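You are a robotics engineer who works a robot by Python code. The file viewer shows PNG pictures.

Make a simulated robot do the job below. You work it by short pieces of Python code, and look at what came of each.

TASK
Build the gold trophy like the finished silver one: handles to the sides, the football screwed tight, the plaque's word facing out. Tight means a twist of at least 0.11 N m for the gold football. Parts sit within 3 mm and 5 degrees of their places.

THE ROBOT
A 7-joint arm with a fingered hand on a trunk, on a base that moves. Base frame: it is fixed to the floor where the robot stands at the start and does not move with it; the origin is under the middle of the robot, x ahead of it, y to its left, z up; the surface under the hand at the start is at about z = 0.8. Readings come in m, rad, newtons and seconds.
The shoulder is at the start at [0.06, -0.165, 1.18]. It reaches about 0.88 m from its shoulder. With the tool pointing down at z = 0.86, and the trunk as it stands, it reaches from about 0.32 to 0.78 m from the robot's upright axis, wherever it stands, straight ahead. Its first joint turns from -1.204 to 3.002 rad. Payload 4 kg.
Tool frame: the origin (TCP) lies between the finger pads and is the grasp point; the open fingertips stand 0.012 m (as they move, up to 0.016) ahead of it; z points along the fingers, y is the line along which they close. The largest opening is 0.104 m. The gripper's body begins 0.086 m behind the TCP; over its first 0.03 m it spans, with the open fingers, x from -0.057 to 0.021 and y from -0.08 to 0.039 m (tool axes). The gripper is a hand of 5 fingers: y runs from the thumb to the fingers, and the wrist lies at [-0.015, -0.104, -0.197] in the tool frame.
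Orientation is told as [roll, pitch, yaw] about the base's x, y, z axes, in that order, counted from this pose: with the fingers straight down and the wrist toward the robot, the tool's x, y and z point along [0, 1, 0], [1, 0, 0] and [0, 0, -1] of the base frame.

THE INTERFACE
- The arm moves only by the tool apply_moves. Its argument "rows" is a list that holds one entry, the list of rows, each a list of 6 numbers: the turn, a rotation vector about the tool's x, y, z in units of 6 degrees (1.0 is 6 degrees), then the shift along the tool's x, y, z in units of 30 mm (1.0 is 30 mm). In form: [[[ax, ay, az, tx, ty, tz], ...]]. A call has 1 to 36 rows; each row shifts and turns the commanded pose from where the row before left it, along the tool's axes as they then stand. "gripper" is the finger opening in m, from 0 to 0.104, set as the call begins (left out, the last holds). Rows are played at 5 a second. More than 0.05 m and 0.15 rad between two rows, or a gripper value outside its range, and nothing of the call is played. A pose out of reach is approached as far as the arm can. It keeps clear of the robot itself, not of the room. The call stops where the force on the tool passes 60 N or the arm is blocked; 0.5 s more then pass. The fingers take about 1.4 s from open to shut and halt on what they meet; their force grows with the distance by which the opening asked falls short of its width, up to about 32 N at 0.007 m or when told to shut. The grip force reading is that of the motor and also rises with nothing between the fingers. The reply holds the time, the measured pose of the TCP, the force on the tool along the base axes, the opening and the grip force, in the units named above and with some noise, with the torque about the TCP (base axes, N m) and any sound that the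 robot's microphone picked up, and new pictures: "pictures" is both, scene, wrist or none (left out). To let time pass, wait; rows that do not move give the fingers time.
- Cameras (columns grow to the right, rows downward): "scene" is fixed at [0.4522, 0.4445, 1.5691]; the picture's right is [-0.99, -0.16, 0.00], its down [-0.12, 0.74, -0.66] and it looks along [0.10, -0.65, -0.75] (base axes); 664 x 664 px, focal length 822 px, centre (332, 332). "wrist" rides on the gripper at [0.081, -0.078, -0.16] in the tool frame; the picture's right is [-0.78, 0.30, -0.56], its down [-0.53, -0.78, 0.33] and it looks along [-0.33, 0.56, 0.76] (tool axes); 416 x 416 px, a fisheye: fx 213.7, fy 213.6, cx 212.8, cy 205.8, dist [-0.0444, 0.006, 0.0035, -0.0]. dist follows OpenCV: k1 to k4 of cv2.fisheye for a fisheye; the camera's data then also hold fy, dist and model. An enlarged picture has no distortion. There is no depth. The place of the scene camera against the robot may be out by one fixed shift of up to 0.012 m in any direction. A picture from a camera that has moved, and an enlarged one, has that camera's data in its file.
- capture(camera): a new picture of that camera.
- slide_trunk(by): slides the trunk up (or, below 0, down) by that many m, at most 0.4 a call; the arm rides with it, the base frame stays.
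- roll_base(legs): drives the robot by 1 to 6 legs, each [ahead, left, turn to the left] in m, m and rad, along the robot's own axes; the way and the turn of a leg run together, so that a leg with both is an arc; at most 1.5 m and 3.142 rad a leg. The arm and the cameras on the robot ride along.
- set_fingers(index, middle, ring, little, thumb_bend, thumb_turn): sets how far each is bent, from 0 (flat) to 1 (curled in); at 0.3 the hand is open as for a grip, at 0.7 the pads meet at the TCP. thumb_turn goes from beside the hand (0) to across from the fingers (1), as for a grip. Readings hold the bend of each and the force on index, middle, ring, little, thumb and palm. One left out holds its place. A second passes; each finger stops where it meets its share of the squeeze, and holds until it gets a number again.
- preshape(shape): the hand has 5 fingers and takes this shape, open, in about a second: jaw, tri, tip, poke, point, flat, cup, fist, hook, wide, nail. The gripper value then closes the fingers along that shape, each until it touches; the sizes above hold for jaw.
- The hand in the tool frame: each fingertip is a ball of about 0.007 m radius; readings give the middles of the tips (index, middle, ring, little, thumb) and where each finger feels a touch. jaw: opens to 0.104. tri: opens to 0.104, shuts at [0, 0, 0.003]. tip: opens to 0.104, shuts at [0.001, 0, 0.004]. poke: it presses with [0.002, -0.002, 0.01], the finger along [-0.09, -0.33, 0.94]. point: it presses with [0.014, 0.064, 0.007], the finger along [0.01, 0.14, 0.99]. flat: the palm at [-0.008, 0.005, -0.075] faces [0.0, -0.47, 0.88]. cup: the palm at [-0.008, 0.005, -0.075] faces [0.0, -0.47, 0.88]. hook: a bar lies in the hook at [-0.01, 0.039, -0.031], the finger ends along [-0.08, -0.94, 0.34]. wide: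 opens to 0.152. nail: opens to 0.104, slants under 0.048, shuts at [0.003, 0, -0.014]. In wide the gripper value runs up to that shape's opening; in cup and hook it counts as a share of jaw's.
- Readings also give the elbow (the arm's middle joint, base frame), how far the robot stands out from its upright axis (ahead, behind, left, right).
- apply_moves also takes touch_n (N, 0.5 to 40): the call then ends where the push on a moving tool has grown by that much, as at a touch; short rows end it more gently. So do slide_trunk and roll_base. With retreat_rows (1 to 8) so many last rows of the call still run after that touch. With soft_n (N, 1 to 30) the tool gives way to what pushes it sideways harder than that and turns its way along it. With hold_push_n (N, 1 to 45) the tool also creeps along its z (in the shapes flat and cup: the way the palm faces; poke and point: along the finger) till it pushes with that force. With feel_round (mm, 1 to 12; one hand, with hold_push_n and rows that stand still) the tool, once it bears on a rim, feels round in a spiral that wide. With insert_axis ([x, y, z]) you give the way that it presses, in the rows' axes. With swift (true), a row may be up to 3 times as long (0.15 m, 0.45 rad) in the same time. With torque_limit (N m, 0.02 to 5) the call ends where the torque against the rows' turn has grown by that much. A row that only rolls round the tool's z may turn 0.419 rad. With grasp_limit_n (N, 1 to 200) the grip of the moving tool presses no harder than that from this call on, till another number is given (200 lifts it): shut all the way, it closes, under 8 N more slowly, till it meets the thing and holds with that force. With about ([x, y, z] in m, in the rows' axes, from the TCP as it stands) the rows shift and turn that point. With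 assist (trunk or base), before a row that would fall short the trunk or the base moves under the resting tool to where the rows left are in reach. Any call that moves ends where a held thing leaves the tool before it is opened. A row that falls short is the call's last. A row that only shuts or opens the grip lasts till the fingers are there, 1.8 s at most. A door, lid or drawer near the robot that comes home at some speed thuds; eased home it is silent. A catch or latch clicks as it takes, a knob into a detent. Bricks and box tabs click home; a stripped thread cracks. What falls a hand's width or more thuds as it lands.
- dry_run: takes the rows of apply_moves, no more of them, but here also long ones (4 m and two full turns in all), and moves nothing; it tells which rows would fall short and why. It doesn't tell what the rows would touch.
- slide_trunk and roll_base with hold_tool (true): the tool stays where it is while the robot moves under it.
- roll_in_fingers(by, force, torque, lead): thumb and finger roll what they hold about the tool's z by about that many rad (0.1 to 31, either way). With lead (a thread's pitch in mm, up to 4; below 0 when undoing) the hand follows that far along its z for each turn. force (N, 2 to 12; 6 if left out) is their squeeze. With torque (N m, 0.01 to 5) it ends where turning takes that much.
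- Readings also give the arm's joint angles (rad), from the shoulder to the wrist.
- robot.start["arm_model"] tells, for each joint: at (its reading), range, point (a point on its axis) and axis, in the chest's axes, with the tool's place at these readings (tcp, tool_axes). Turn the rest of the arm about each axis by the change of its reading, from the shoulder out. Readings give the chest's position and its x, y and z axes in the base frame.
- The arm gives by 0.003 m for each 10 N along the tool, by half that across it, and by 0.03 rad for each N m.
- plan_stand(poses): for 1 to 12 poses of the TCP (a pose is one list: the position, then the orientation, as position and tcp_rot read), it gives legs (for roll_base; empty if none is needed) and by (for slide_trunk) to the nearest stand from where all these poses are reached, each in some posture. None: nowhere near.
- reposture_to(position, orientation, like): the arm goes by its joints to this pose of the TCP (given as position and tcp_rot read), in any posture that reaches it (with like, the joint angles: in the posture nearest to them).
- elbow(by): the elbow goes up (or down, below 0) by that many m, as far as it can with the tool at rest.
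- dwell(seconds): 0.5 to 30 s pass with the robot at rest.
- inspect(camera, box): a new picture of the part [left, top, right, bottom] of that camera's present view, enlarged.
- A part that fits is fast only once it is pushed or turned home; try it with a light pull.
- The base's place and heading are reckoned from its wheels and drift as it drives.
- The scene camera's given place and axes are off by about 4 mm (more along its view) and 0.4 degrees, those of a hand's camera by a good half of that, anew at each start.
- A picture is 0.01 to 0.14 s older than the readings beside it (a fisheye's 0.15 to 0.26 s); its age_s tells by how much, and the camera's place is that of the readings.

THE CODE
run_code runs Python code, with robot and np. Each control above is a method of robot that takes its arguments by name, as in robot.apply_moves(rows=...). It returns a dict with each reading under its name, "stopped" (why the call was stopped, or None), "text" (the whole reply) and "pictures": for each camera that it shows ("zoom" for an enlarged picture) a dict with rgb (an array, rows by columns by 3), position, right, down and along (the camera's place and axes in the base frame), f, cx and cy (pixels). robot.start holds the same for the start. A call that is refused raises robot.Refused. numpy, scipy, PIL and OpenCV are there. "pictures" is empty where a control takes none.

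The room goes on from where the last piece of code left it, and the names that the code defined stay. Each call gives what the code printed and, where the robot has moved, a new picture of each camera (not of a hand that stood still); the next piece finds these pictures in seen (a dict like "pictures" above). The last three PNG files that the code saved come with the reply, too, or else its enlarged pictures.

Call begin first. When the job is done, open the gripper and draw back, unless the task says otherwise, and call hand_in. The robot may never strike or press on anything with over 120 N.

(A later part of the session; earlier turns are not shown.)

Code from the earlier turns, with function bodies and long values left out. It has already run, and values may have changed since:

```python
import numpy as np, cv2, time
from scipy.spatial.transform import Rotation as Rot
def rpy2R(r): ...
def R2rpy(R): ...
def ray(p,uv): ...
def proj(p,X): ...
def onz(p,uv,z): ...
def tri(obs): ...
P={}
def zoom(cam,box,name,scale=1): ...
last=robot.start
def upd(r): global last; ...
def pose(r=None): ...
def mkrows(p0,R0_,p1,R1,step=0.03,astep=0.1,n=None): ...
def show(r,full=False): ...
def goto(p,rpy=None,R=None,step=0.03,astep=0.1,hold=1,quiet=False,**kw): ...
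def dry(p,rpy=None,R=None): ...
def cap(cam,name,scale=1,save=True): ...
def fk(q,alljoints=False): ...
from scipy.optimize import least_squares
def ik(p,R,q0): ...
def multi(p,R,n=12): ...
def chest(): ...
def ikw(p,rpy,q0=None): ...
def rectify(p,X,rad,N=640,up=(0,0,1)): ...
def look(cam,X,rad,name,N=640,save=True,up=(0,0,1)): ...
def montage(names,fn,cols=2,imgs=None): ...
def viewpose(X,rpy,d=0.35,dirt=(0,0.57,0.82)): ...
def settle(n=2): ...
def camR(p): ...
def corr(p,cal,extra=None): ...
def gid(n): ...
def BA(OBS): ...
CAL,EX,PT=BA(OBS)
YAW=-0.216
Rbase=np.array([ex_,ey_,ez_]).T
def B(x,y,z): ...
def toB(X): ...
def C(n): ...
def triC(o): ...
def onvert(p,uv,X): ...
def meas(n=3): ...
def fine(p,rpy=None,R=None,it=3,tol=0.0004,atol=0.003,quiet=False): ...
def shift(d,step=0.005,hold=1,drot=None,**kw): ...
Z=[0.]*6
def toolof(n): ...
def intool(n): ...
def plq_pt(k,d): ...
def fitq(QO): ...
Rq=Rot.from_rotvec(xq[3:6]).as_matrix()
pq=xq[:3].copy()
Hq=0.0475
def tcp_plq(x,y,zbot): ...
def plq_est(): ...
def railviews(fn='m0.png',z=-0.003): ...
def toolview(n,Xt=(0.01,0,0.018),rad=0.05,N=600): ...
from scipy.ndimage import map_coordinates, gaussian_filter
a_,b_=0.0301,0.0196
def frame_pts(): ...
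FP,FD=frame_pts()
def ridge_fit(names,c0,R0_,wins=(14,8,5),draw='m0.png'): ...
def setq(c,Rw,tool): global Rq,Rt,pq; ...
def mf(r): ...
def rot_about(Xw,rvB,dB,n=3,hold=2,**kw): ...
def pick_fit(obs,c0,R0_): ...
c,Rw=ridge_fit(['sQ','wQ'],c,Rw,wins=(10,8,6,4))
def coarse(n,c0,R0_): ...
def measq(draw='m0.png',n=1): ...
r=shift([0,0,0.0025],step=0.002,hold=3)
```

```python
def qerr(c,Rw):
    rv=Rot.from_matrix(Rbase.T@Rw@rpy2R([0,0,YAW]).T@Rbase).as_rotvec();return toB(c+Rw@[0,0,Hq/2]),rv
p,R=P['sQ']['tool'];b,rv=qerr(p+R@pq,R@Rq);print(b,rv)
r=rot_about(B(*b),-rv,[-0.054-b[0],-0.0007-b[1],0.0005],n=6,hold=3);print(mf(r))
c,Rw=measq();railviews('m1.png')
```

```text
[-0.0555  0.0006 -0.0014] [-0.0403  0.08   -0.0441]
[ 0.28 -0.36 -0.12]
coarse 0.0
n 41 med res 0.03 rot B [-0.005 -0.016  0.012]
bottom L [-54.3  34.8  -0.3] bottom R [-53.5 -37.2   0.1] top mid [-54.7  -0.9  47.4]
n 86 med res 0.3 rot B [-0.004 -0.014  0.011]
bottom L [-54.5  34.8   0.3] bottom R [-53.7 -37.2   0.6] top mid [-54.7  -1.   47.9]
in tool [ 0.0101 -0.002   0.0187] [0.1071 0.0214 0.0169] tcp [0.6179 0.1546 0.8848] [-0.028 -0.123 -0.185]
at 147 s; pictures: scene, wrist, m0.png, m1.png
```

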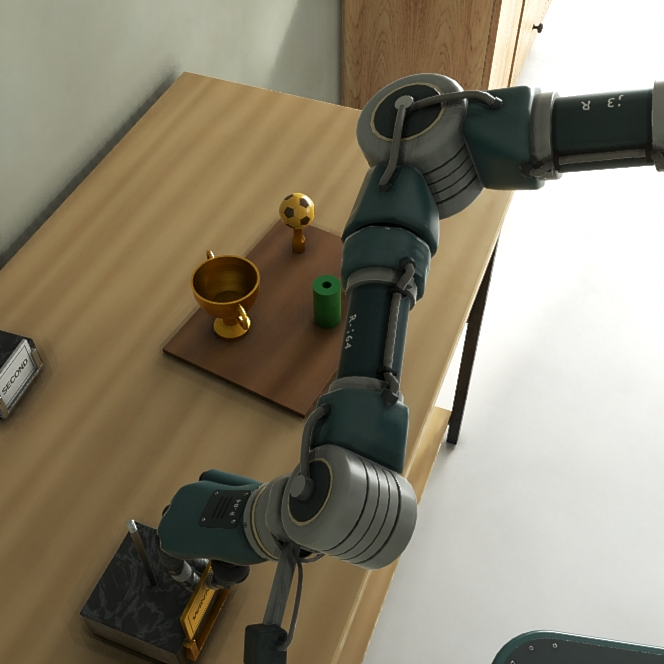

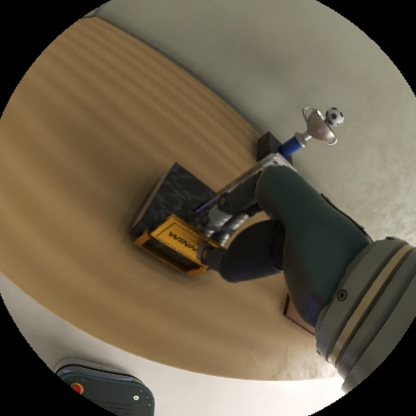

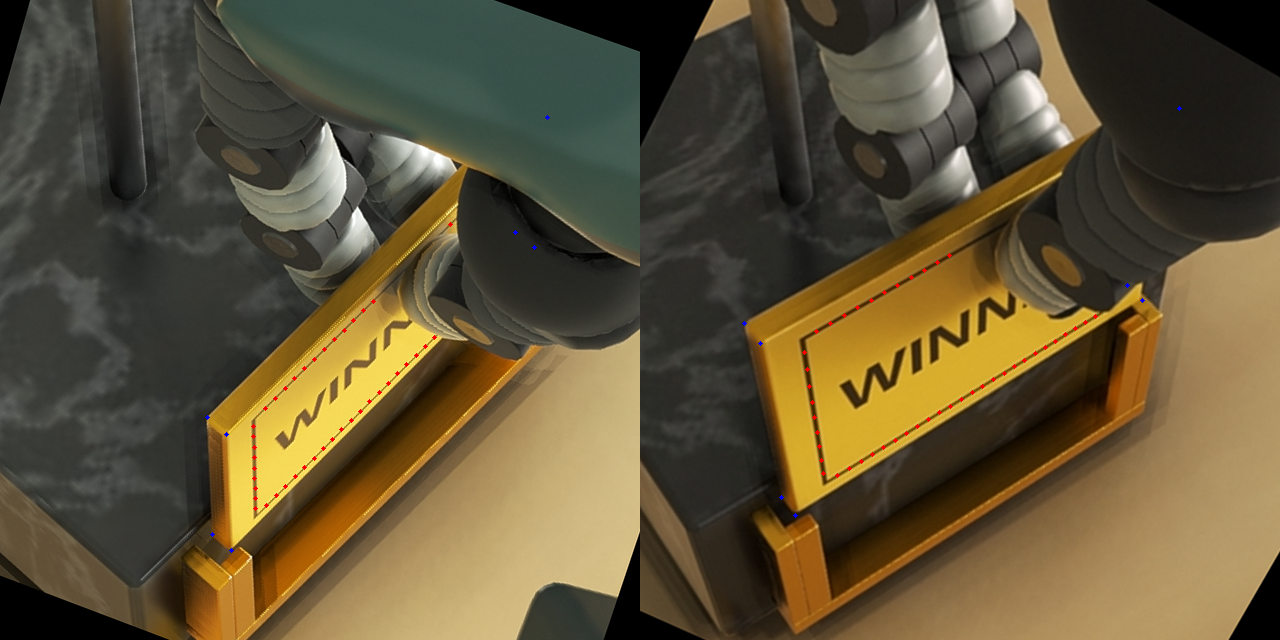

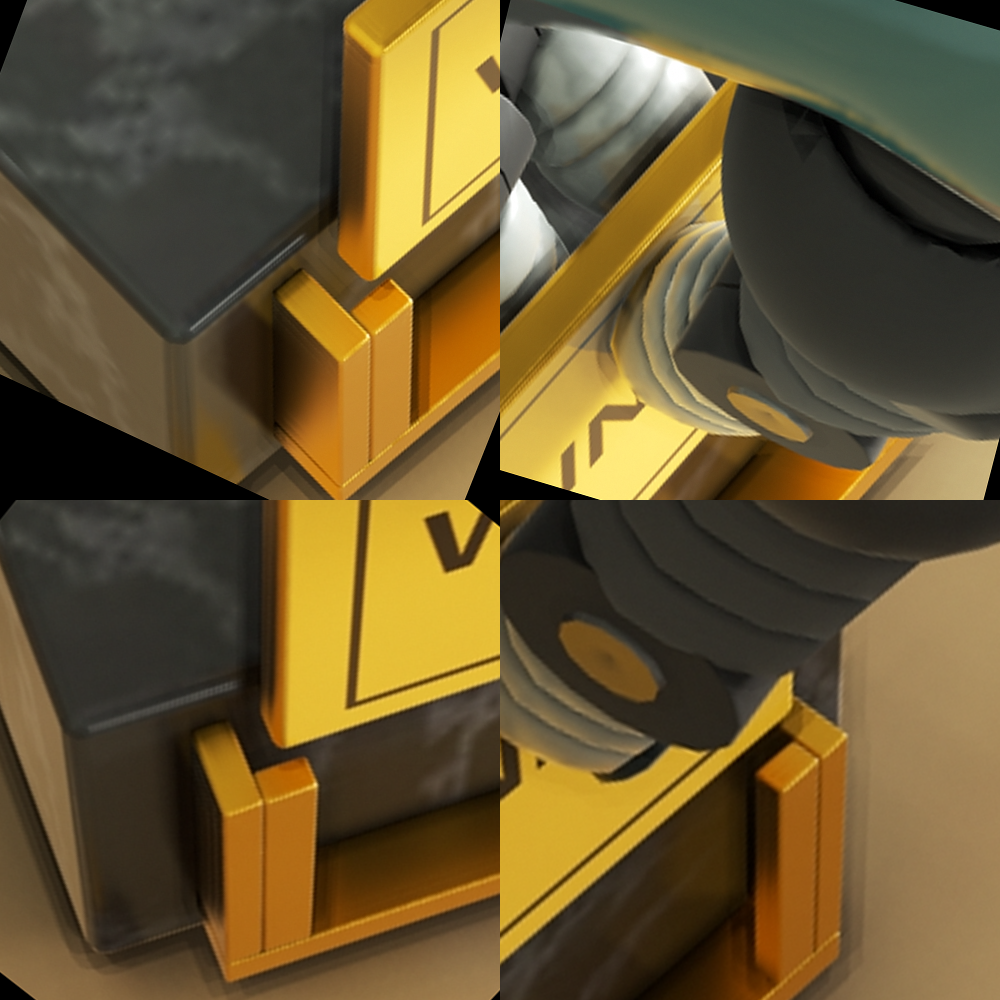

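```python
r=shift(Rbase@[0.0005,0.0008,-0.002],hold=2);r=shift(Rbase@[0.0008,0.0,-0.001],hold=3);print(mf(r))
c,Rw=measq(draw=None);railviews('m1.png')
```

```text
[-0.43 -0.04  0.05]
coarse 0.0
n 41 med res 0.03 rot B [-0.006 -0.008  0.008]
bottom L [-53.3  35.2  -4. ] bottom R [-52.7 -36.8  -3.6] top mid [-53.3  -0.5  43.7]
n 86 med res 0.73 rot B [-0.    -0.001  0.006]
bottom L [-53.1  35.   -4.9] bottom R [-52.6 -37.   -4.9] top mid [-52.9  -1.   42.6]
in tool [ 0.0117 -0.0026  0.0193] [0.1156 0.0207 0.0208] tcp [0.6193 0.1531 0.8817] [-0.028 -0.123 -0.185]
at 149 s; pictures: scene, wrist, m1.png
```

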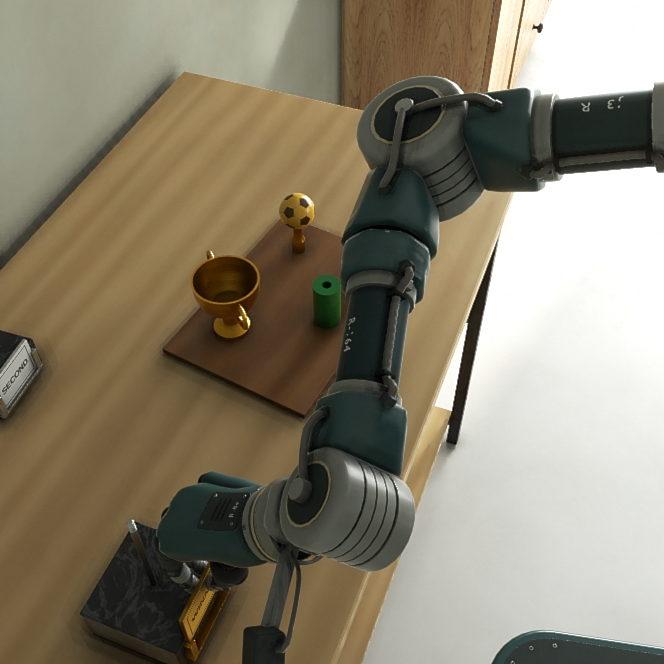

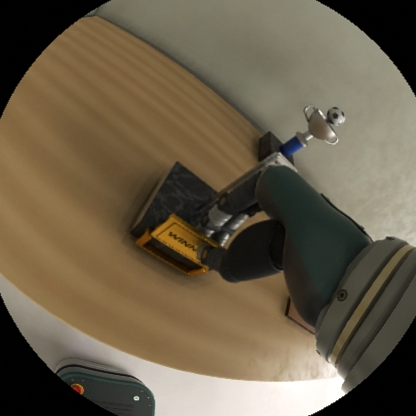

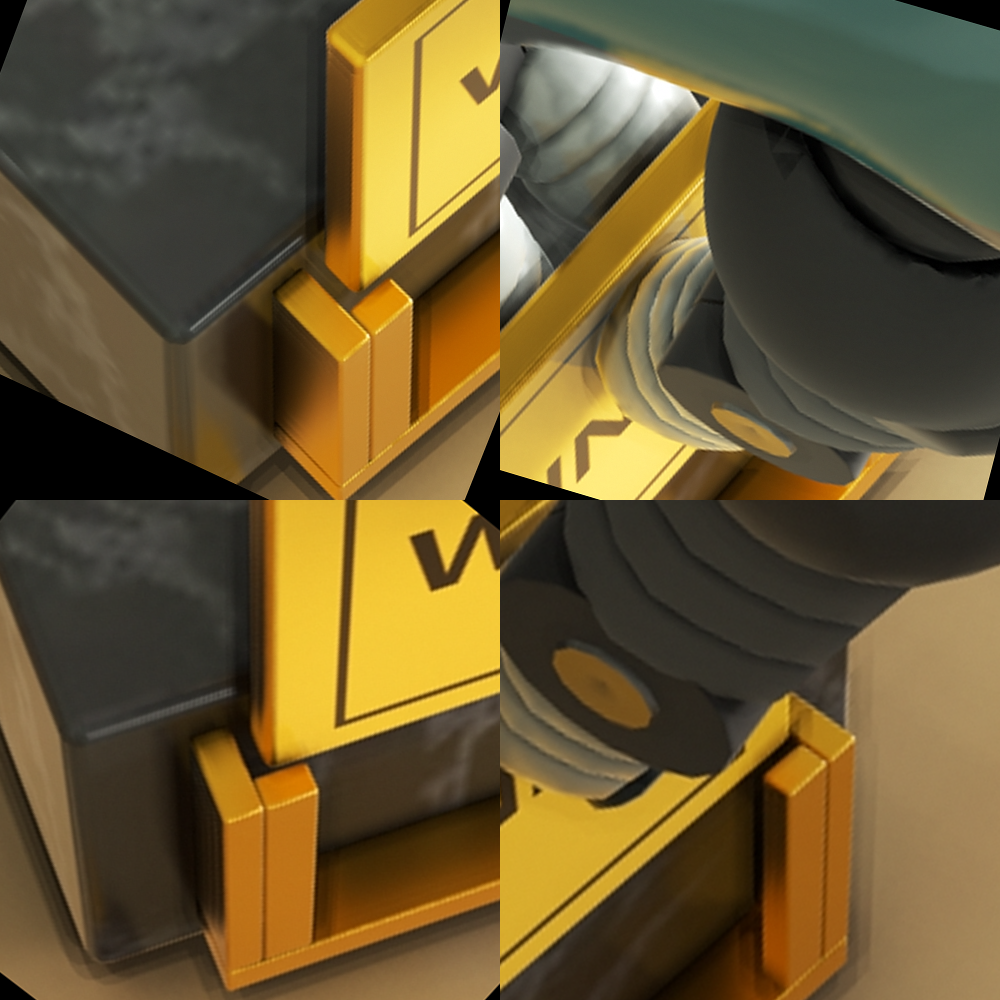

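```python
for i in range(14):
    r=shift([0,0,-0.0015 if i<4 else -0.002],step=0.001,hold=3)
    print(r['position'],mf(r),r['finger forces'])
    if np.linalg.norm(mf(r))>1.6 or r['position'][2]<0.8575: break
c,Rw=measq(draw='m0.png');railviews('m1.png')
```

```text
[0.6191, 0.154, 0.8803] [0.37 0.31 0.04] [4.5, 4.1, 0.0, 0.0, 8.5, 0.1]
[0.62, 0.155, 0.8787] [ 0.01  0.04 -0.21] [4.5, 4.0, 0.0, 0.1, 8.6, 0.1]
[0.6187, 0.1542, 0.8784] [-0.28  0.26 -0.2 ] [5.0, 4.4, 0.0, 0.1, 9.3, 0.0]
[0.6198, 0.1542, 0.8762] [-0.21  0.56  0.03] [4.9, 4.2, 0.0, 0.1, 9.5, 0.1]
[0.6176, 0.1544, 0.8735] [-0.35  0.25  0.05] [4.9, 4.3, 0.1, 0.1, 9.4, 0.1]
[0.6193, 0.1554, 0.8719] [ 0.06  0.35 -0.02] [5.0, 4.2, 0.1, 0.0, 9.3, 0.0]
[0.6188, 0.154, 0.8703] [-0.25  0.41 -0.17] [5.1, 4.1, 0.1, 0.0, 9.3, 0.1]
[0.6193, 0.1555, 0.8683] [-0.01  0.62  0.12] [4.9, 4.3, 0.0, 0.0, 9.4, 0.1]
[0.6182, 0.1541, 0.8649] [ 0.08  0.77 -0.21] [5.8, 3.2, 0.1, 0.0, 8.9, 0.0]
[0.6198, 0.1537, 0.8637] [-0.29  0.74  0.14] [5.5, 3.3, 0.0, 0.0, 8.9, 0.0]
[0.6196, 0.1549, 0.8621] [0.25 0.87 0.29] [5.9, 3.2, 0.0, 0.1, 8.9, 0.0]
[0.6196, 0.1535, 0.8613] [-0.32  1.28  0.26] [5.4, 3.3, 0.0, 0.0, 9.1, 0.0]
[0.6191, 0.1539, 0.8593] [-0.3   0.87  0.47] [5.7, 3.5, 0.0, 0.1, 9.0, 0.0]
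[0.6201, 0.1542, 0.8552] [0.11 2.19 0.93] [5.7, 3.5, 0.1, 0.0, 9.2, 0.1]
coarse 0.23
n 38 med res 0.04 rot B [0.024 0.001 0.016]
bottom L [-53.4  35.7 -28.8] bottom R [-52.3 -36.3 -30.6] top mid [-52.8  -1.4  17.8]
n 85 med res 0.75 rot B [0.026 0.008 0.013]
bottom L [-53.7  35.5 -28.1] bottom R [-52.8 -36.4 -30. ] top mid [-52.9  -1.7  18.4]
in tool [ 0.0101 -0.0028  0.0187] [0.1206 0.0485 0.014 ] tcp [0.6201 0.1542 0.8552] [-0.025 -0.12  -0.186]
at 164 s; pictures: scene, wrist, m0.png, m1.png
```

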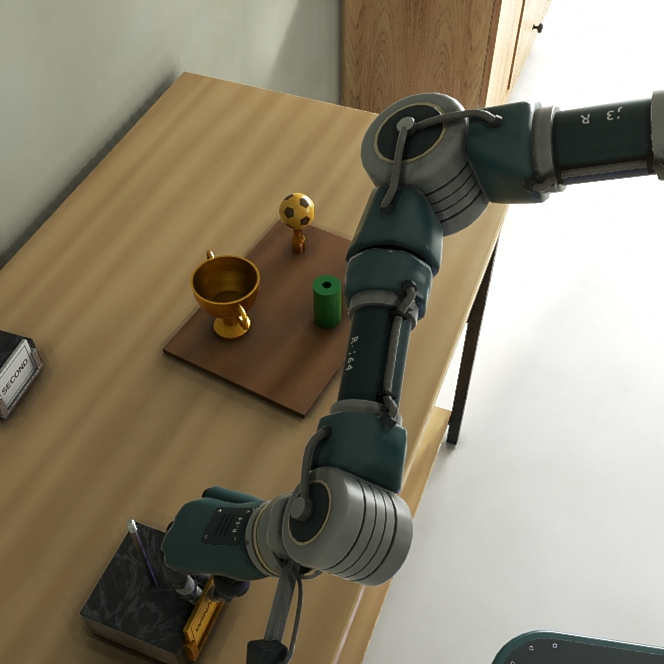

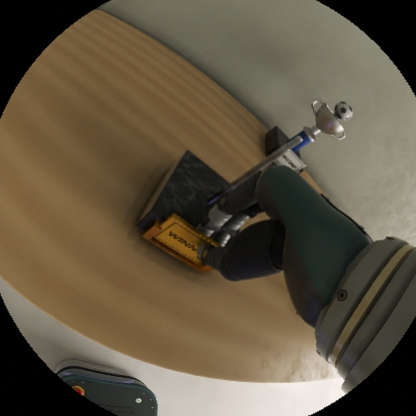

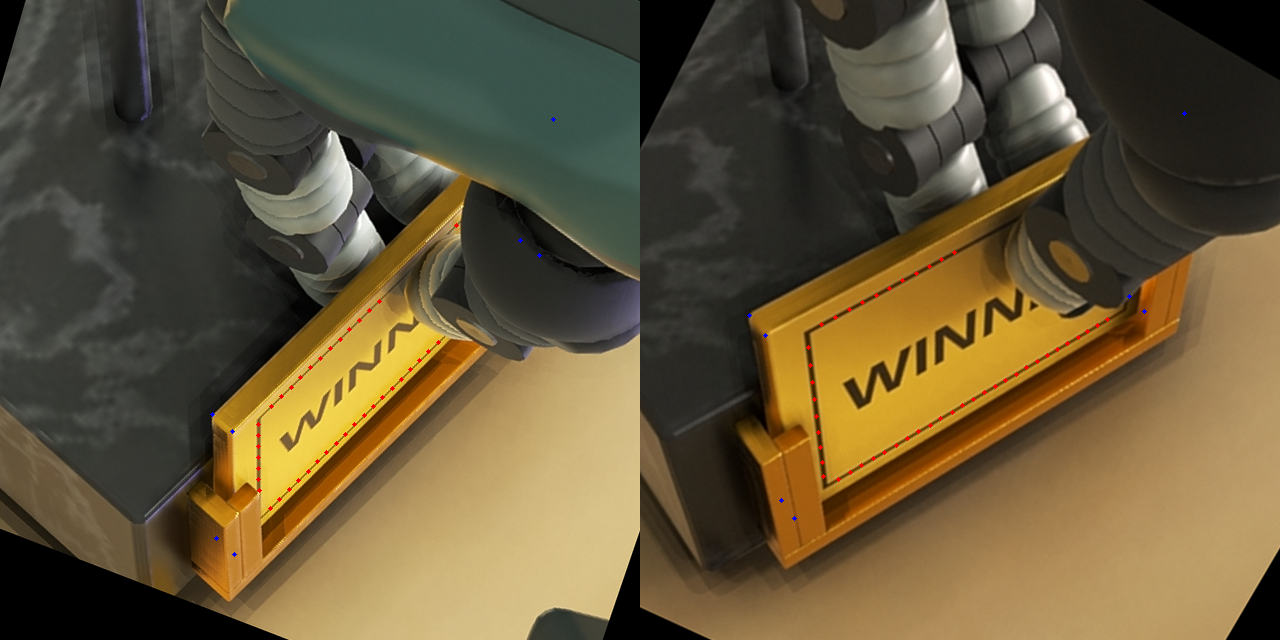

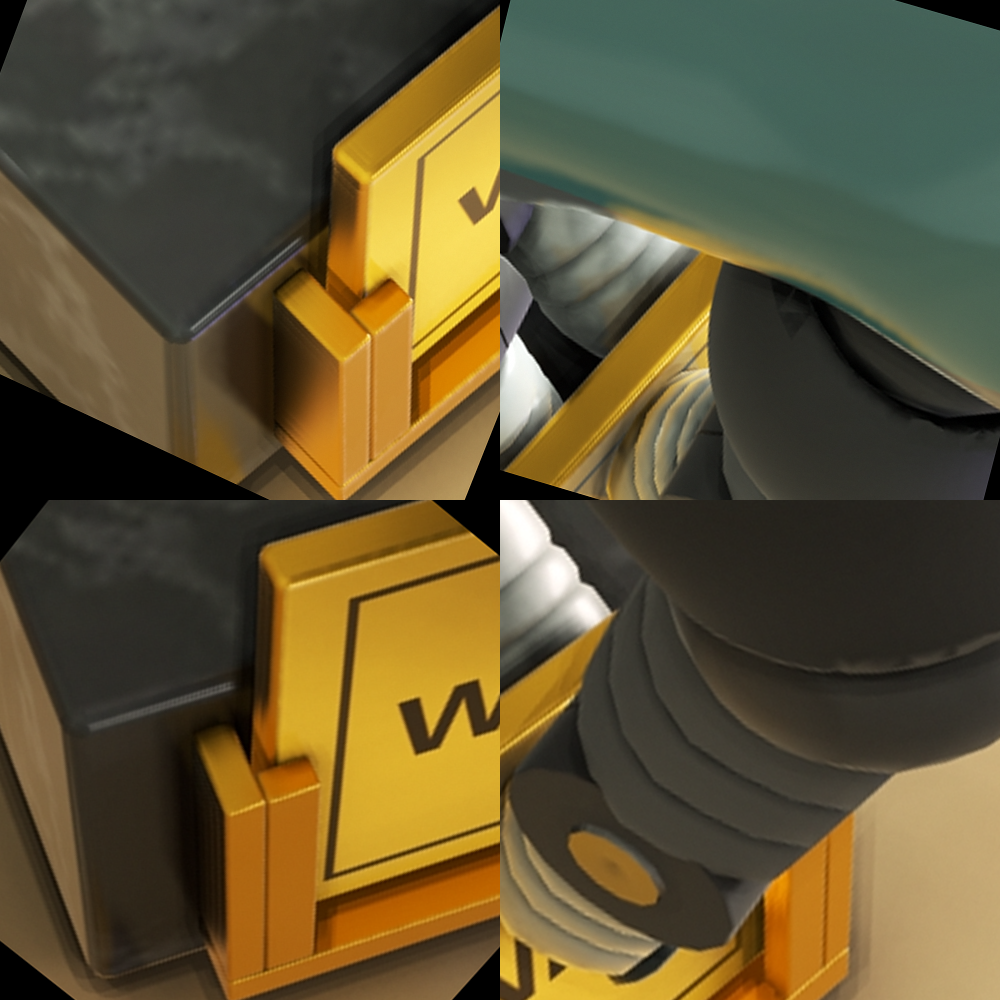

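```python
shift(Rbase@[0,0.001,0.0003],hold=1)
r=upd(robot.apply_moves(rows=[[Z]*6],gripper=0.015));print(r['opening'],r['finger forces'],mf(r))
r=shift([0,0,0.028],step=0.004,touch_n=4);show(r)
r=shift(Rbase@[-0.04,0,0.04],step=0.01);show(r)
goto([0.56,0.08,1.0],[0,0,0.1],step=0.02,hold=3)
look('wrist',B(-0.053,0,-0.01),0.055,'wQ');look('scene',B(-0.053,0,-0.01),0.055,'sQ')
c,Rw=ridge_fit(['sQ','wQ'],B(-0.053,-0.0007,-0.009),rpy2R([0,0,YAW]),wins=(14,10,6,4),draw=None)
```

```text
0.0138 [0.0, 0.1, 0.1, 0.1, 0.1, 0.0] [-0.09  0.33  0.23]
t 169.1 pos [0.6198, 0.1551, 0.8862] rot [-0.029, -0.122, -0.185] F [0.0, 0.5, -0.6] T [-0.02, -0.01, 0.02] open 0.0138 gf 0.1 stop None
t 170.7 pos [0.5802, 0.1635, 0.9249] rot [-0.026, -0.124, -0.184] F [0.0, 0.1, -0.2] T [0.02, -0.01, 0.02] open 0.0138 gf 0.0 stop None
t 172.8 pos [0.5616, 0.0806, 0.999] rot [0.0, -0.008, 0.095] F [-0.1, 0.1, -0.2] T [0.04, 0.0, 0.03] open 0.0138 gf 0.1 stop None
n 93 med res 0.25 rot B [0.023 0.012 0.021]
bottom L [-53.3  35.9 -33.8] bottom R [-51.8 -36.1 -35.4] top mid [-52.   -1.2  12.9]
at 173 s; pictures: scene, wrist, wQ.png, sQ.png
```

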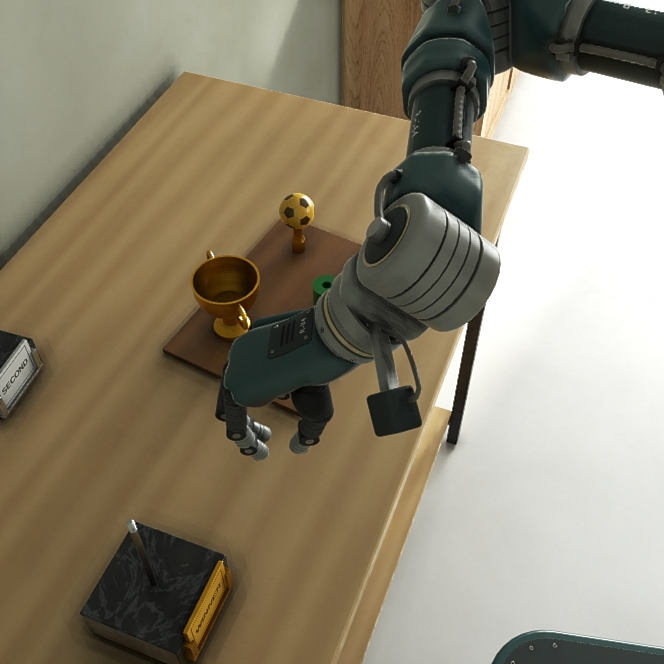

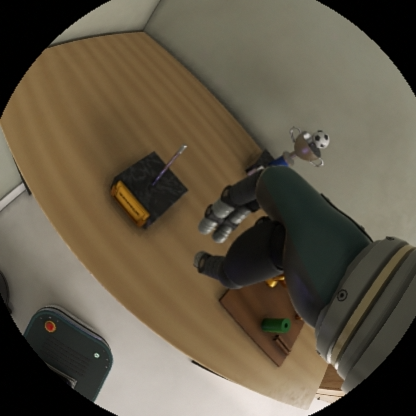

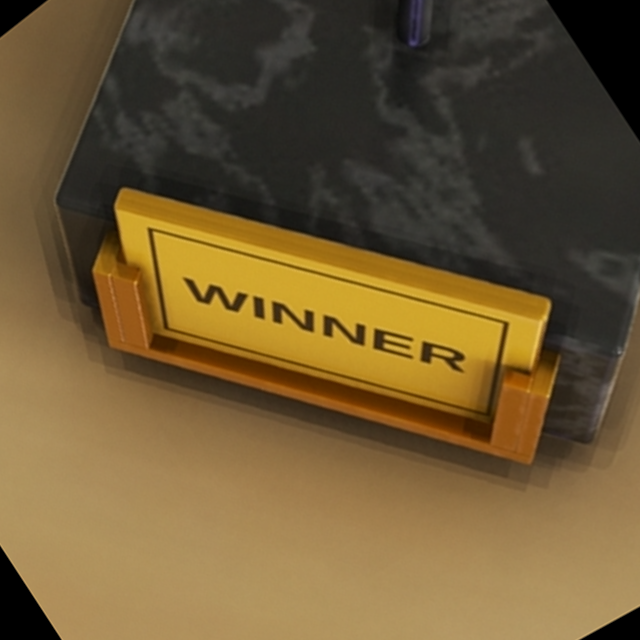

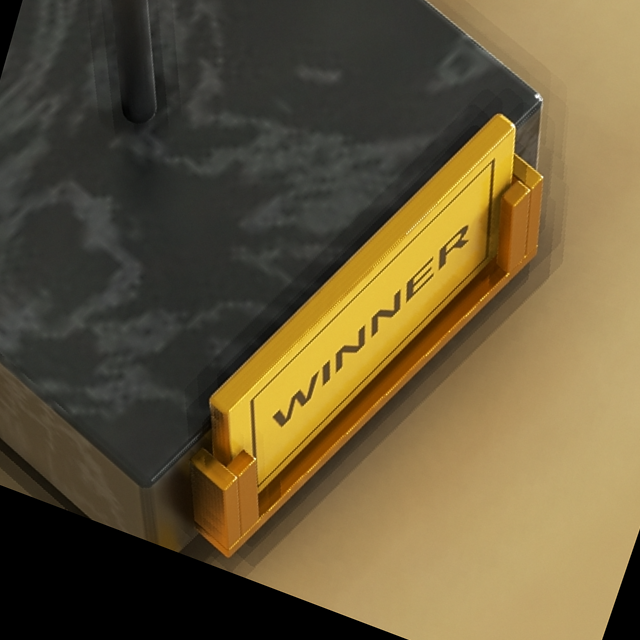

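```python
cx,cy=PT['col'][:2]
goto([cx,cy,0.96],[0,0,0],gripper=0.055,step=0.025)
goto([cx,cy,0.90],[0,0,0],step=0.015);fine([cx,cy,0.89],[0,0,0],it=1,tol=0.0012,atol=0.008)
goto([cx,cy,0.862],[0,0,0],step=0.007,touch_n=4);fine([cx,cy,0.862],[0,0,0],it=1,tol=0.0012,atol=0.008)
print(last['fingertips'])
X=[cx,cy,0.85]
look('scene',X,0.055,'a',N=500,save=False);look('wrist',X,0.055,'b',N=500,save=False);montage(['a','b'],'m0.png')
```

```text
t 175.9 pos [0.5725, -0.2291, 0.9606] rot [0.001, 0.009, 0.007] F [-0.3, 0.8, 0.8] T [0.04, 0.02, -0.02] open 0.0521 gf 0.0 stop None
t 177.2 pos [0.5727, -0.2263, 0.8993] rot [0.003, 0.003, 0.001] F [0.1, 0.2, -0.2] T [0.01, 0.02, 0.03] open 0.0521 gf 0.0 stop None
fine 1 err mm [0.8 1.8 0.5] rot [ 0.004  -0.      0.0003] F [-0.4, 0.5, -0.3] ff [0.0, 0.0, 0.1, 0.0, 0.0, 0.0]
t 181.5 pos [0.5751, -0.2286, 0.8617] rot [-0.004, 0.0, 0.001] F [-0.2, -0.3, 0.4] T [-0.01, 0.0, -0.02] open 0.0521 gf 0.0 stop None
fine 1 err mm [ 1.  -1.4 -1.7] rot [-0.004  0.007  0.008] F [-0.5, 0.0, 1.0] ff [0.0, 0.0, 0.0, 0.1, 0.0, 0.1]
[[0.0077, 0.0334, 0.0031], [-0.0088, 0.0344, 0.0039], [-0.0247, -0.0079, -0.0566], [-0.0356, -0.0072, -0.0622], [0.0001, -0.0359, 0.0031]]
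at 184 s; pictures: scene, wrist, m0.png
```

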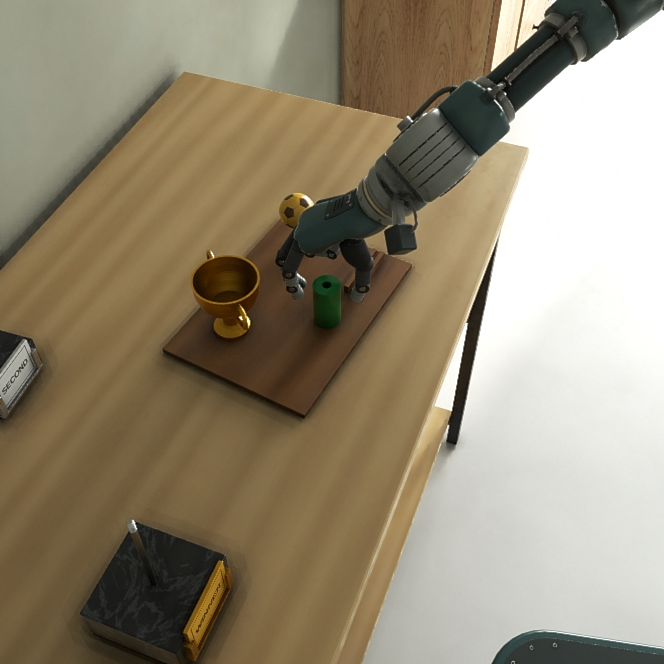

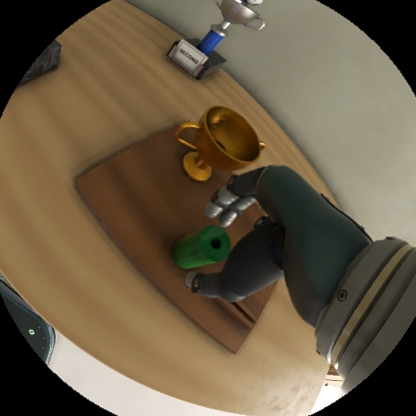

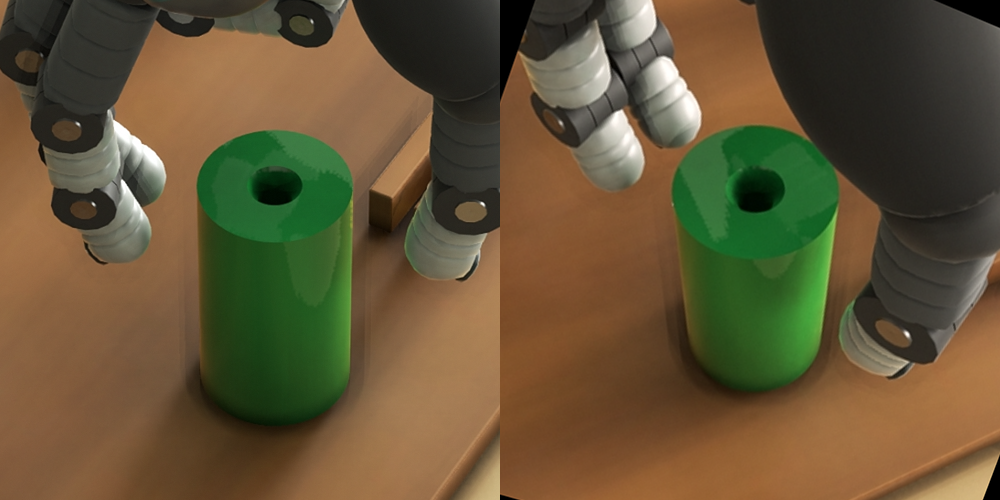

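```python
shift([0.0005,0,-0.002],hold=1)
r=upd(robot.apply_moves(rows=[[Z]*3],gripper=0.04,grasp_limit_n=7))
r=upd(robot.apply_moves(rows=[[Z]*8],gripper=0.0,grasp_limit_n=7));print(r['opening'],r['finger forces'],r.get('touch'),mf(r))
r=upd(robot.apply_moves(rows=[[Z]*4],gripper=0.0,grasp_limit_n=14));print(r['position'],r['opening'],r['finger forces'],r.get('touch'),r['fingertips'],mf(r))
if r['finger forces'][4]>5:
    r=shift([0,0,0.012],step=0.004);r=shift([0,0,0.06],step=0.012,hold=4);show(r);print(r['finger forces'],r['touch'],mf(r))
p,R=meas(1);X=p+R@[0,0,0.022]
look('scene',X,0.05,'sC0',N=600,save=False);look('wrist',X,0.05,'wC0',N=600,save=False);montage(['sC0','wC0'],'m0.png')
```

```text
0.0242 [3.1, 3.6, 0.1, 0.0, 6.8, 0.0] [[0.0059, 0.0135, 0.0046], [-0.0085, 0.0158, 0.0043], None, None, [-0.0005, -0.0163, 0.0034]] [ 0.09 -0.08  0.14]
[0.5727, -0.226, 0.8613] 0.0241 [5.7, 7.1, 0.0, 0.1, 13.3, 0.0] [[0.0075, 0.0148, 0.0044], [-0.0089, 0.0167, 0.0037], None, None, [0.0001, -0.0166, 0.0026]] [[0.0091, 0.0175, 0.0043], [-0.0091, 0.021, 0.0042], [-0.0246, -0.0043, -0.0653], [-0.0369, -0.0055, -0.0711], [0.0011, -0.0215, 0.0033]] [ 0.22  0.14 -0.02]
t 192.2 pos [0.5725, -0.225, 0.9325] rot [0.004, -0.007, -0.007] F [0.7, -1.0, -0.2] T [-0.02, 0.02, -0.01] open 0.0248 gf 14.4 stop None
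[6.0, 7.7, 0.0, 0.1, 14.1, 0.1] [[0.007, 0.014, 0.0032], [-0.0089, 0.0156, 0.0038], None, None, [0.0, -0.0163, 0.0032]] [ 0.02  0.01 -0.21]
at 193 s; pictures: scene, wrist, m0.png
```

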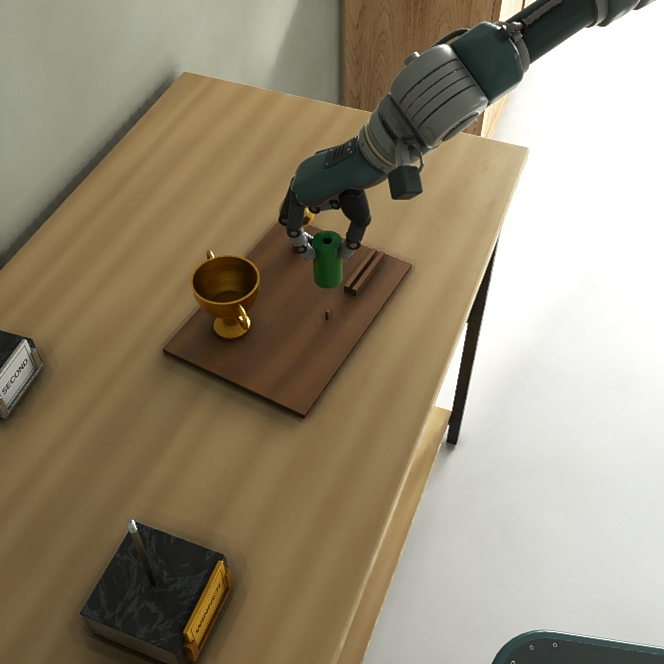

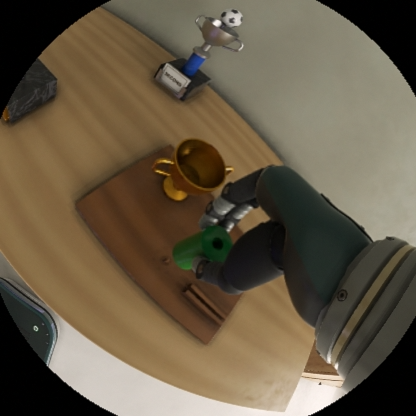

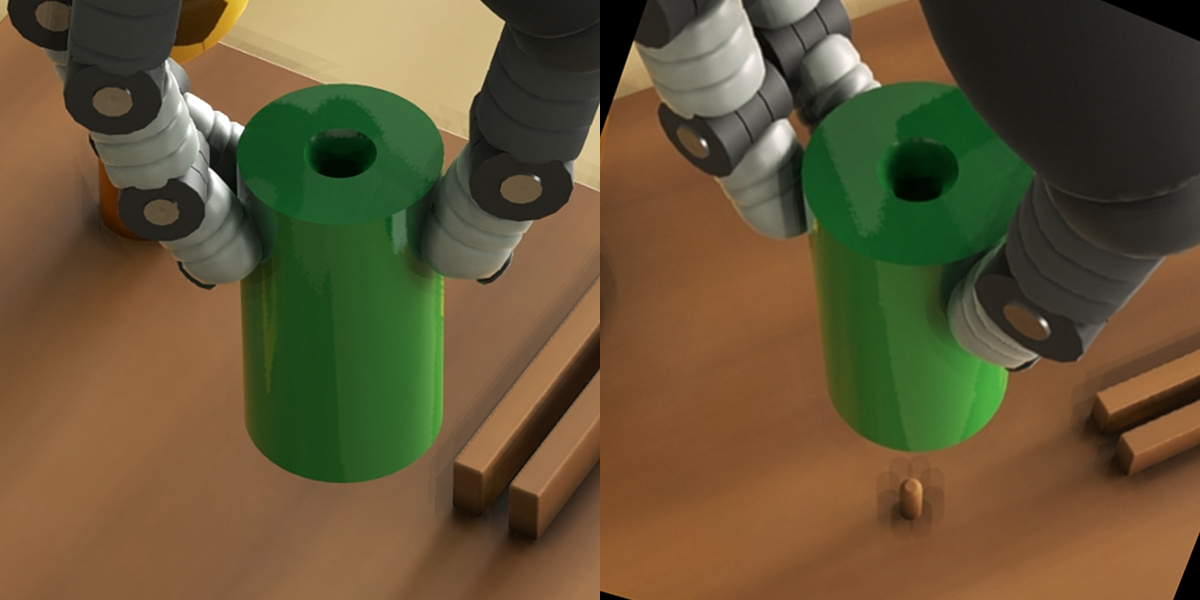

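```python
goto([0.575,-0.2,1.06],[0,0,0.2],step=0.02)
tp=PT['tip'];yc=1.1
dry([tp[0],tp[1],1.06],[0,0,yc])
goto([tp[0],tp[1],1.06],[0,0,yc],step=0.02);fine([tp[0],tp[1],1.055],[0,0,yc],it=1,tol=0.0012,atol=0.008);print(last['joint angles'],last['touch'])
def circ(c,ax,r,n=72):
    a=np.cross(ax,[1,0,0]);a/=np.linalg.norm(a);b=np.cross(ax,a);t=np.linspace(0,2*np.pi,n,endpoint=False)
    return c+r*(np.cos(t)[:,None]*a+np.sin(t)[:,None]*b)
from scipy.spatial import ConvexHull
def hull_dist(uv,pts):
    e=ConvexHull(uv).equations;return (pts@e[:,:2].T+e[:,2]).max(1)
def greenb(cam):
    im=cam['rgb'].astype(float);m=((im[...,1]>im[...,0]*1.12+4)&(im[...,1]>im[...,2]*1.25+4)).astype(np.uint8)
    m=cv2.morphologyEx(m,cv2.MORPH_OPEN,np.ones((3,3),np.uint8))
    cs,_=cv2.findContours(m,cv2.RETR_EXTERNAL,cv2.CHAIN_APPROX_NONE);return max(cs,key=cv2.contourArea)[::3,0].astype(float)
def colfit(names,top0,ax0=(0,0,-1),Hc=0.06,rc=0.017,draw='m0.png',extra=None):
    cams=[C(n) for n in names];bs=[greenb(c) for c in cams];ax0=np.array(ax0,float)
    def mod(x):
        ax=Rot.from_rotvec([x[3],x[4],0]).as_matrix()@ax0;t=top0+x[:3];return t,ax,np.r_[circ(t,ax,rc),circ(t+ax*Hc,ax,rc)]
    def f(x):
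        M=mod(x)[2];return np.r_[np.concatenate([hull_dist(proj(c,M),b)+0.5 for c,b in zip(cams,bs)]),x[:3]/0.003]
    x=np.zeros(5)
    for fs in (10,4,1.5): s=least_squares(f,x,loss='cauchy',f_scale=fs,x_scale=[.001]*3+[.02]*2);x=s.x
    t,ax,M=mod(x);print('inl',np.mean(np.abs(s.fun)<2).round(2),'top',t,'axis',ax,'bottom',t+ax*Hc)
    ims=[]
    for c in cams:
        im=c['rgb'].copy()
        for u in proj(c,M[::2]): cv2.circle(im,tuple(u.round().astype(int)),1,(255,0,0),-1)
        if extra is not None:
            for u in proj(c,extra): cv2.circle(im,tuple(u.round().astype(int)),2,(0,0,255),-1)
        ims.append(im)
    if draw: montage(None,draw,imgs=ims)
    return t,ax
def colview():
    p,R=meas(1);X=p+R@[0,0,0.04]
    look('scene',X,0.06,'sC',N=640,save=False);look('wrist',X,0.06,'wC',N=640,save=False)
    t,ax=colfit(['sC','wC'],p+R@[0,-0.0005,-0.007],R[:,2],extra=[tp]);print('in tool',R.T@(t-p),R.T@ax,'bottom-tip mm',((t+ax*0.06-tp)*1000).round(1));return t,ax
t,ax=colview()
```

```text
t 194.5 pos [0.5759, -0.2012, 1.0603] rot [0.005, 0.003, 0.197] F [-0.1, -0.3, -0.1] T [0.0, 0.02, -0.01] open 0.0244 gf 13.8 stop None
every row is in reach
fingertips at the last pose, as now bent (base frame): [[0.67, 0.173, 1.054], [0.688, 0.169, 1.054], [0.691, 0.139, 1.123], [0.701, 0.132, 1.128], [0.662, 0.135, 1.055]]
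t 198.9 pos [0.6705, 0.1527, 1.0586] rot [-0.006, 0.0, 1.105] F [0.1, 0.1, -0.1] T [-0.01, 0.01, 0.03] open 0.0244 gf 13.8 stop None
fine 1 err mm [-0.  -0.5 -2. ] rot [ 0.0049 -0.0058 -0.003 ] F [-0.9, 0.4, -0.2] ff [6.8, 7.1, 0.0, 0.1, 13.6, 0.1]
[1.492, 0.449, -1.48, 1.52, 1.524, -0.986, -0.045] [[0.0067, 0.0133, 0.0037], [-0.0079, 0.0158, 0.0041], None, None, [0.0, -0.0157, 0.0029]]
inl 0.41 top [0.6785 0.1517 1.0616] axis [-0.0083 -0.0162 -0.9998] bottom [0.678  0.1508 1.0016]
in tool [-0.0056  0.0005 -0.0045] [-0.0029 -0.0112  0.9999] bottom-tip mm [ 4.8 -2.6 39.1]
at 202 s; pictures: scene, wrist, m0.png
```

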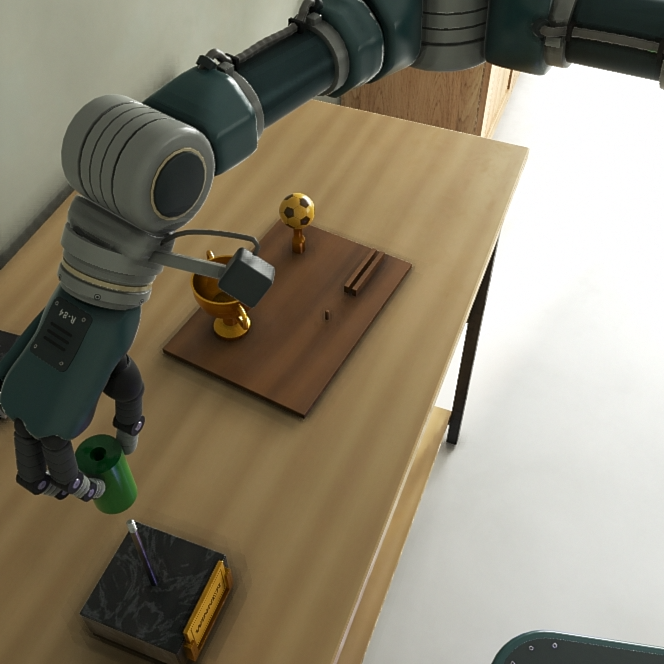

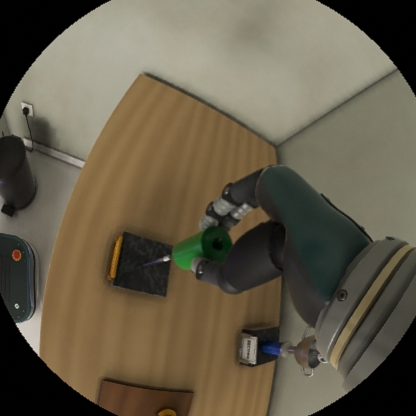

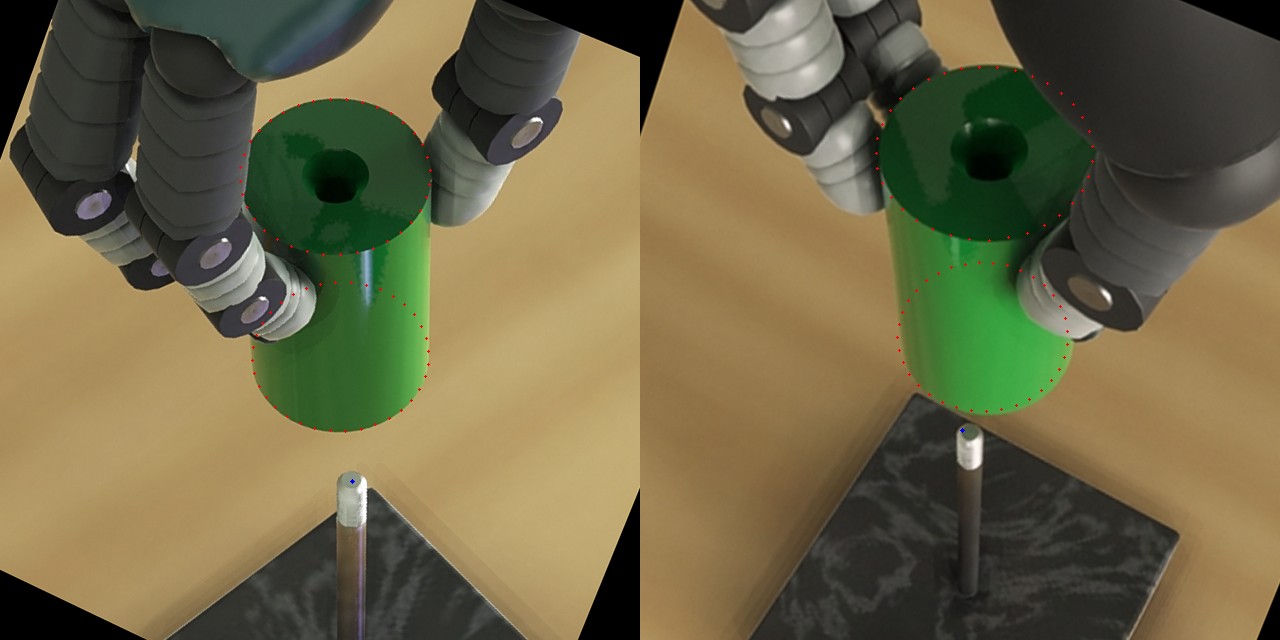

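```python
def xy_from(obs):
    A=[];b=[]
    for n,uv in obs.items():
        o,d=ray(C(n),uv);nn=np.array([-d[1],d[0]]);nn/=np.linalg.norm(nn);A.append(nn);b.append(nn@o[:2])
    return np.linalg.lstsq(np.array(A),np.array(b),rcond=None)[0]
def colsingle():
    out={};p,R=P['sC']['tool']
    for n in ['sC','wC']:
        t,ax=colfit([n],p+R@[-0.004,0,-0.006],R[:,2],draw=None);out[n]=proj(C(n),[t,t+ax*0.06])
    return out
o=colsingle();print(o)
rod=xy_from({'sC':(352,481),'wC':(330,431)});bot=xy_from({n:o[n][1] for n in o});top=xy_from({n:o[n][0] for n in o})
print('rod',rod,'bottom',bot,'top',top,'err',(bot-rod)*1000,(top-rod)*1000)
```

```text
inl 0.65 top [0.6853 0.1418 1.0466] axis [-0.0404  0.036  -0.9985] bottom [0.6829 0.144  0.9867]
inl 0.54 top [0.694  0.1575 1.0466] axis [-0.2084 -0.1244 -0.9701] bottom [0.6815 0.15   0.9884]
{'sC': array([[337.3976, 169.7853],
       [340.9984, 360.4741]]), 'wC': array([[337.9527, 124.7036],
       [349.8433, 350.4096]])}
rod [0.6742 0.1518] bottom [0.6789 0.1493] top [0.6773 0.1525] err [ 4.6554 -2.52  ] [3.0583 0.6463]
at 202 s; pictures: none, as the robot has not moved
```

```python
r=shift([-0.004,0.0017,-0.012],step=0.005,hold=0);r=shift([0,0,-0.013],step=0.005,hold=3);show(r)
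t,ax=colview()
```

```text
t 204.3 pos [0.6693, 0.1541, 1.0301] rot [0.003, 0.007, 1.103] F [-0.9, -0.7, -1.1] T [0.01, 0.0, 0.01] open 0.0243 gf 14.1 stop None
inl 0.4 top [0.6739 0.1542 1.0372] axis [-0.0072 -0.0213 -0.9997] bottom [0.6735 0.1529 0.9772]
in tool [-0.004   0.0022 -0.0072] [-0.0061 -0.0153  0.9999] bottom-tip mm [ 0.4 -0.5 14.7]
at 205 s; pictures: scene, wrist, m0.png
```

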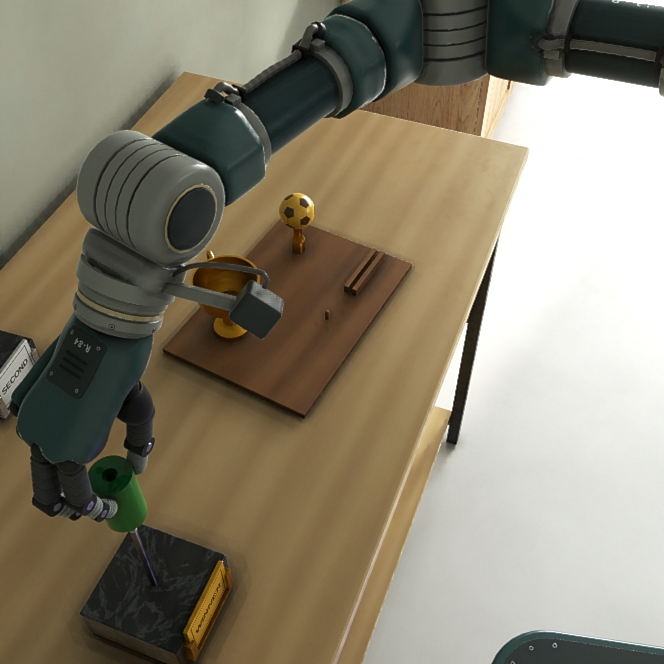

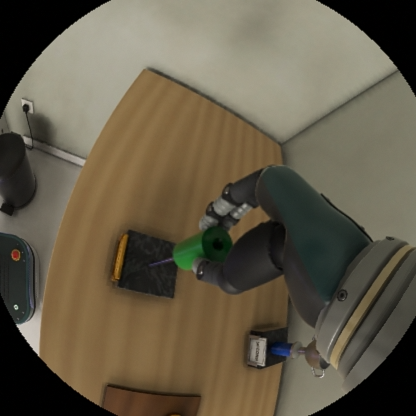

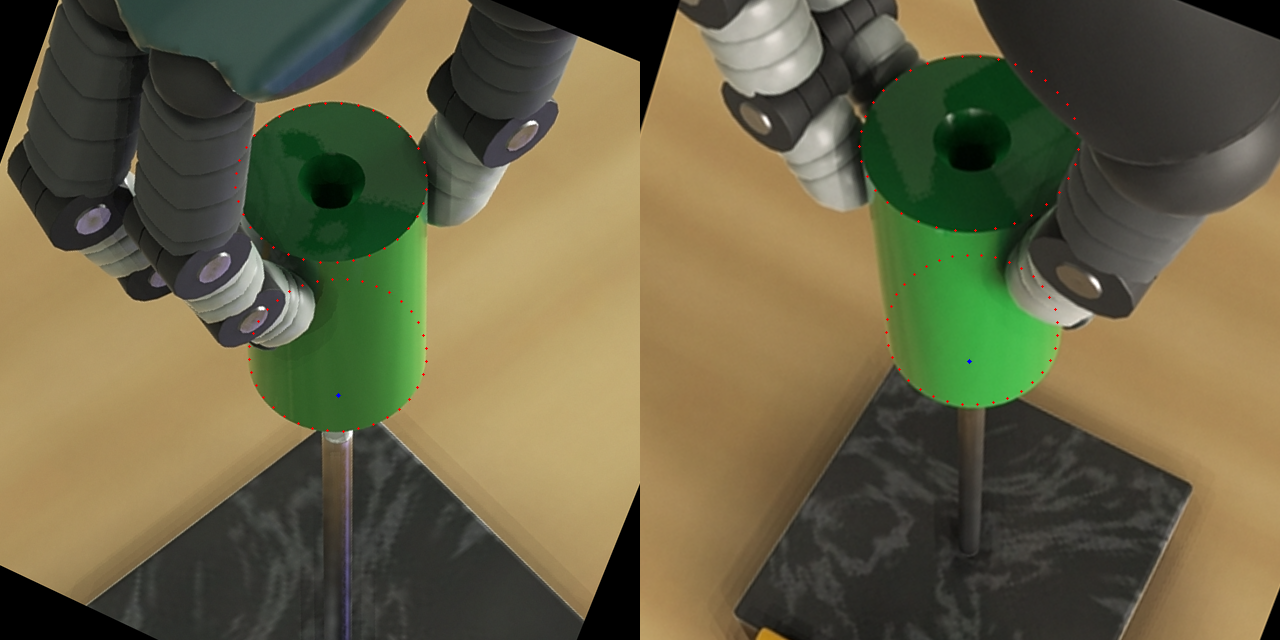

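```python
def rotw(Xw,rv,d=(0,0,0),n=2,hold=2,**kw): return rot_about(np.array(Xw),Rbase.T@np.array(rv),Rbase.T@np.array(d),n=n,hold=hold,**kw)
rotw(t+ax*0.06,[0.016,-0.005,0],[0,0.0003,-0.006])
for i in range(10):
    r=shift([0,0,-0.003],step=0.0015,hold=3)
    print(r['position'],mf(r),r['wrist_torque'])
    if np.linalg.norm(mf(r))>2.0: break
t,ax=colview()
```

```text
[0.6694, 0.1547, 1.0214] [-0.25 -0.08 -0.33] [-0.01, 0.0, 0.03]
[0.6695, 0.1536, 1.0186] [-0.1   0.33 -0.01] [0.0, -0.03, -0.01]
[0.669, 0.1542, 1.0145] [ 0.34  0.46 -0.2 ] [-0.02, 0.0, 0.04]
[0.6703, 0.1547, 1.0127] [ 0.41  0.02 -0.29] [-0.02, -0.01, 0.01]
[0.6686, 0.154, 1.0093] [-0.23  0.13 -0.45] [-0.02, 0.06, -0.01]
[0.6695, 0.1542, 1.0072] [ 0.16 -0.11 -0.19] [-0.01, 0.0, 0.0]
[0.6707, 0.1533, 1.0034] [ 0.03  0.26 -0.45] [-0.02, -0.03, 0.05]
[0.6702, 0.1542, 1.001] [ 0.16 -0.09 -0.28] [-0.02, 0.05, -0.03]
[0.67, 0.1539, 0.998] [-0.5  -0.25 -0.33] [0.04, -0.01, 0.0]
[0.6691, 0.155, 0.9952] [ 0.03 -0.22 -0.44] [-0.02, 0.02, -0.01]
inl 0.4 top [0.6734 0.1544 1.002 ] axis [-0.0102 -0.0009 -0.9999] bottom [0.6728 0.1544 0.942 ]
in tool [-0.004   0.0015 -0.0068] [-0.0034 -0.0124  0.9999] bottom-tip mm [ -0.3   1.  -20.5]
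at 217 s; pictures: scene, wrist, m0.png
```

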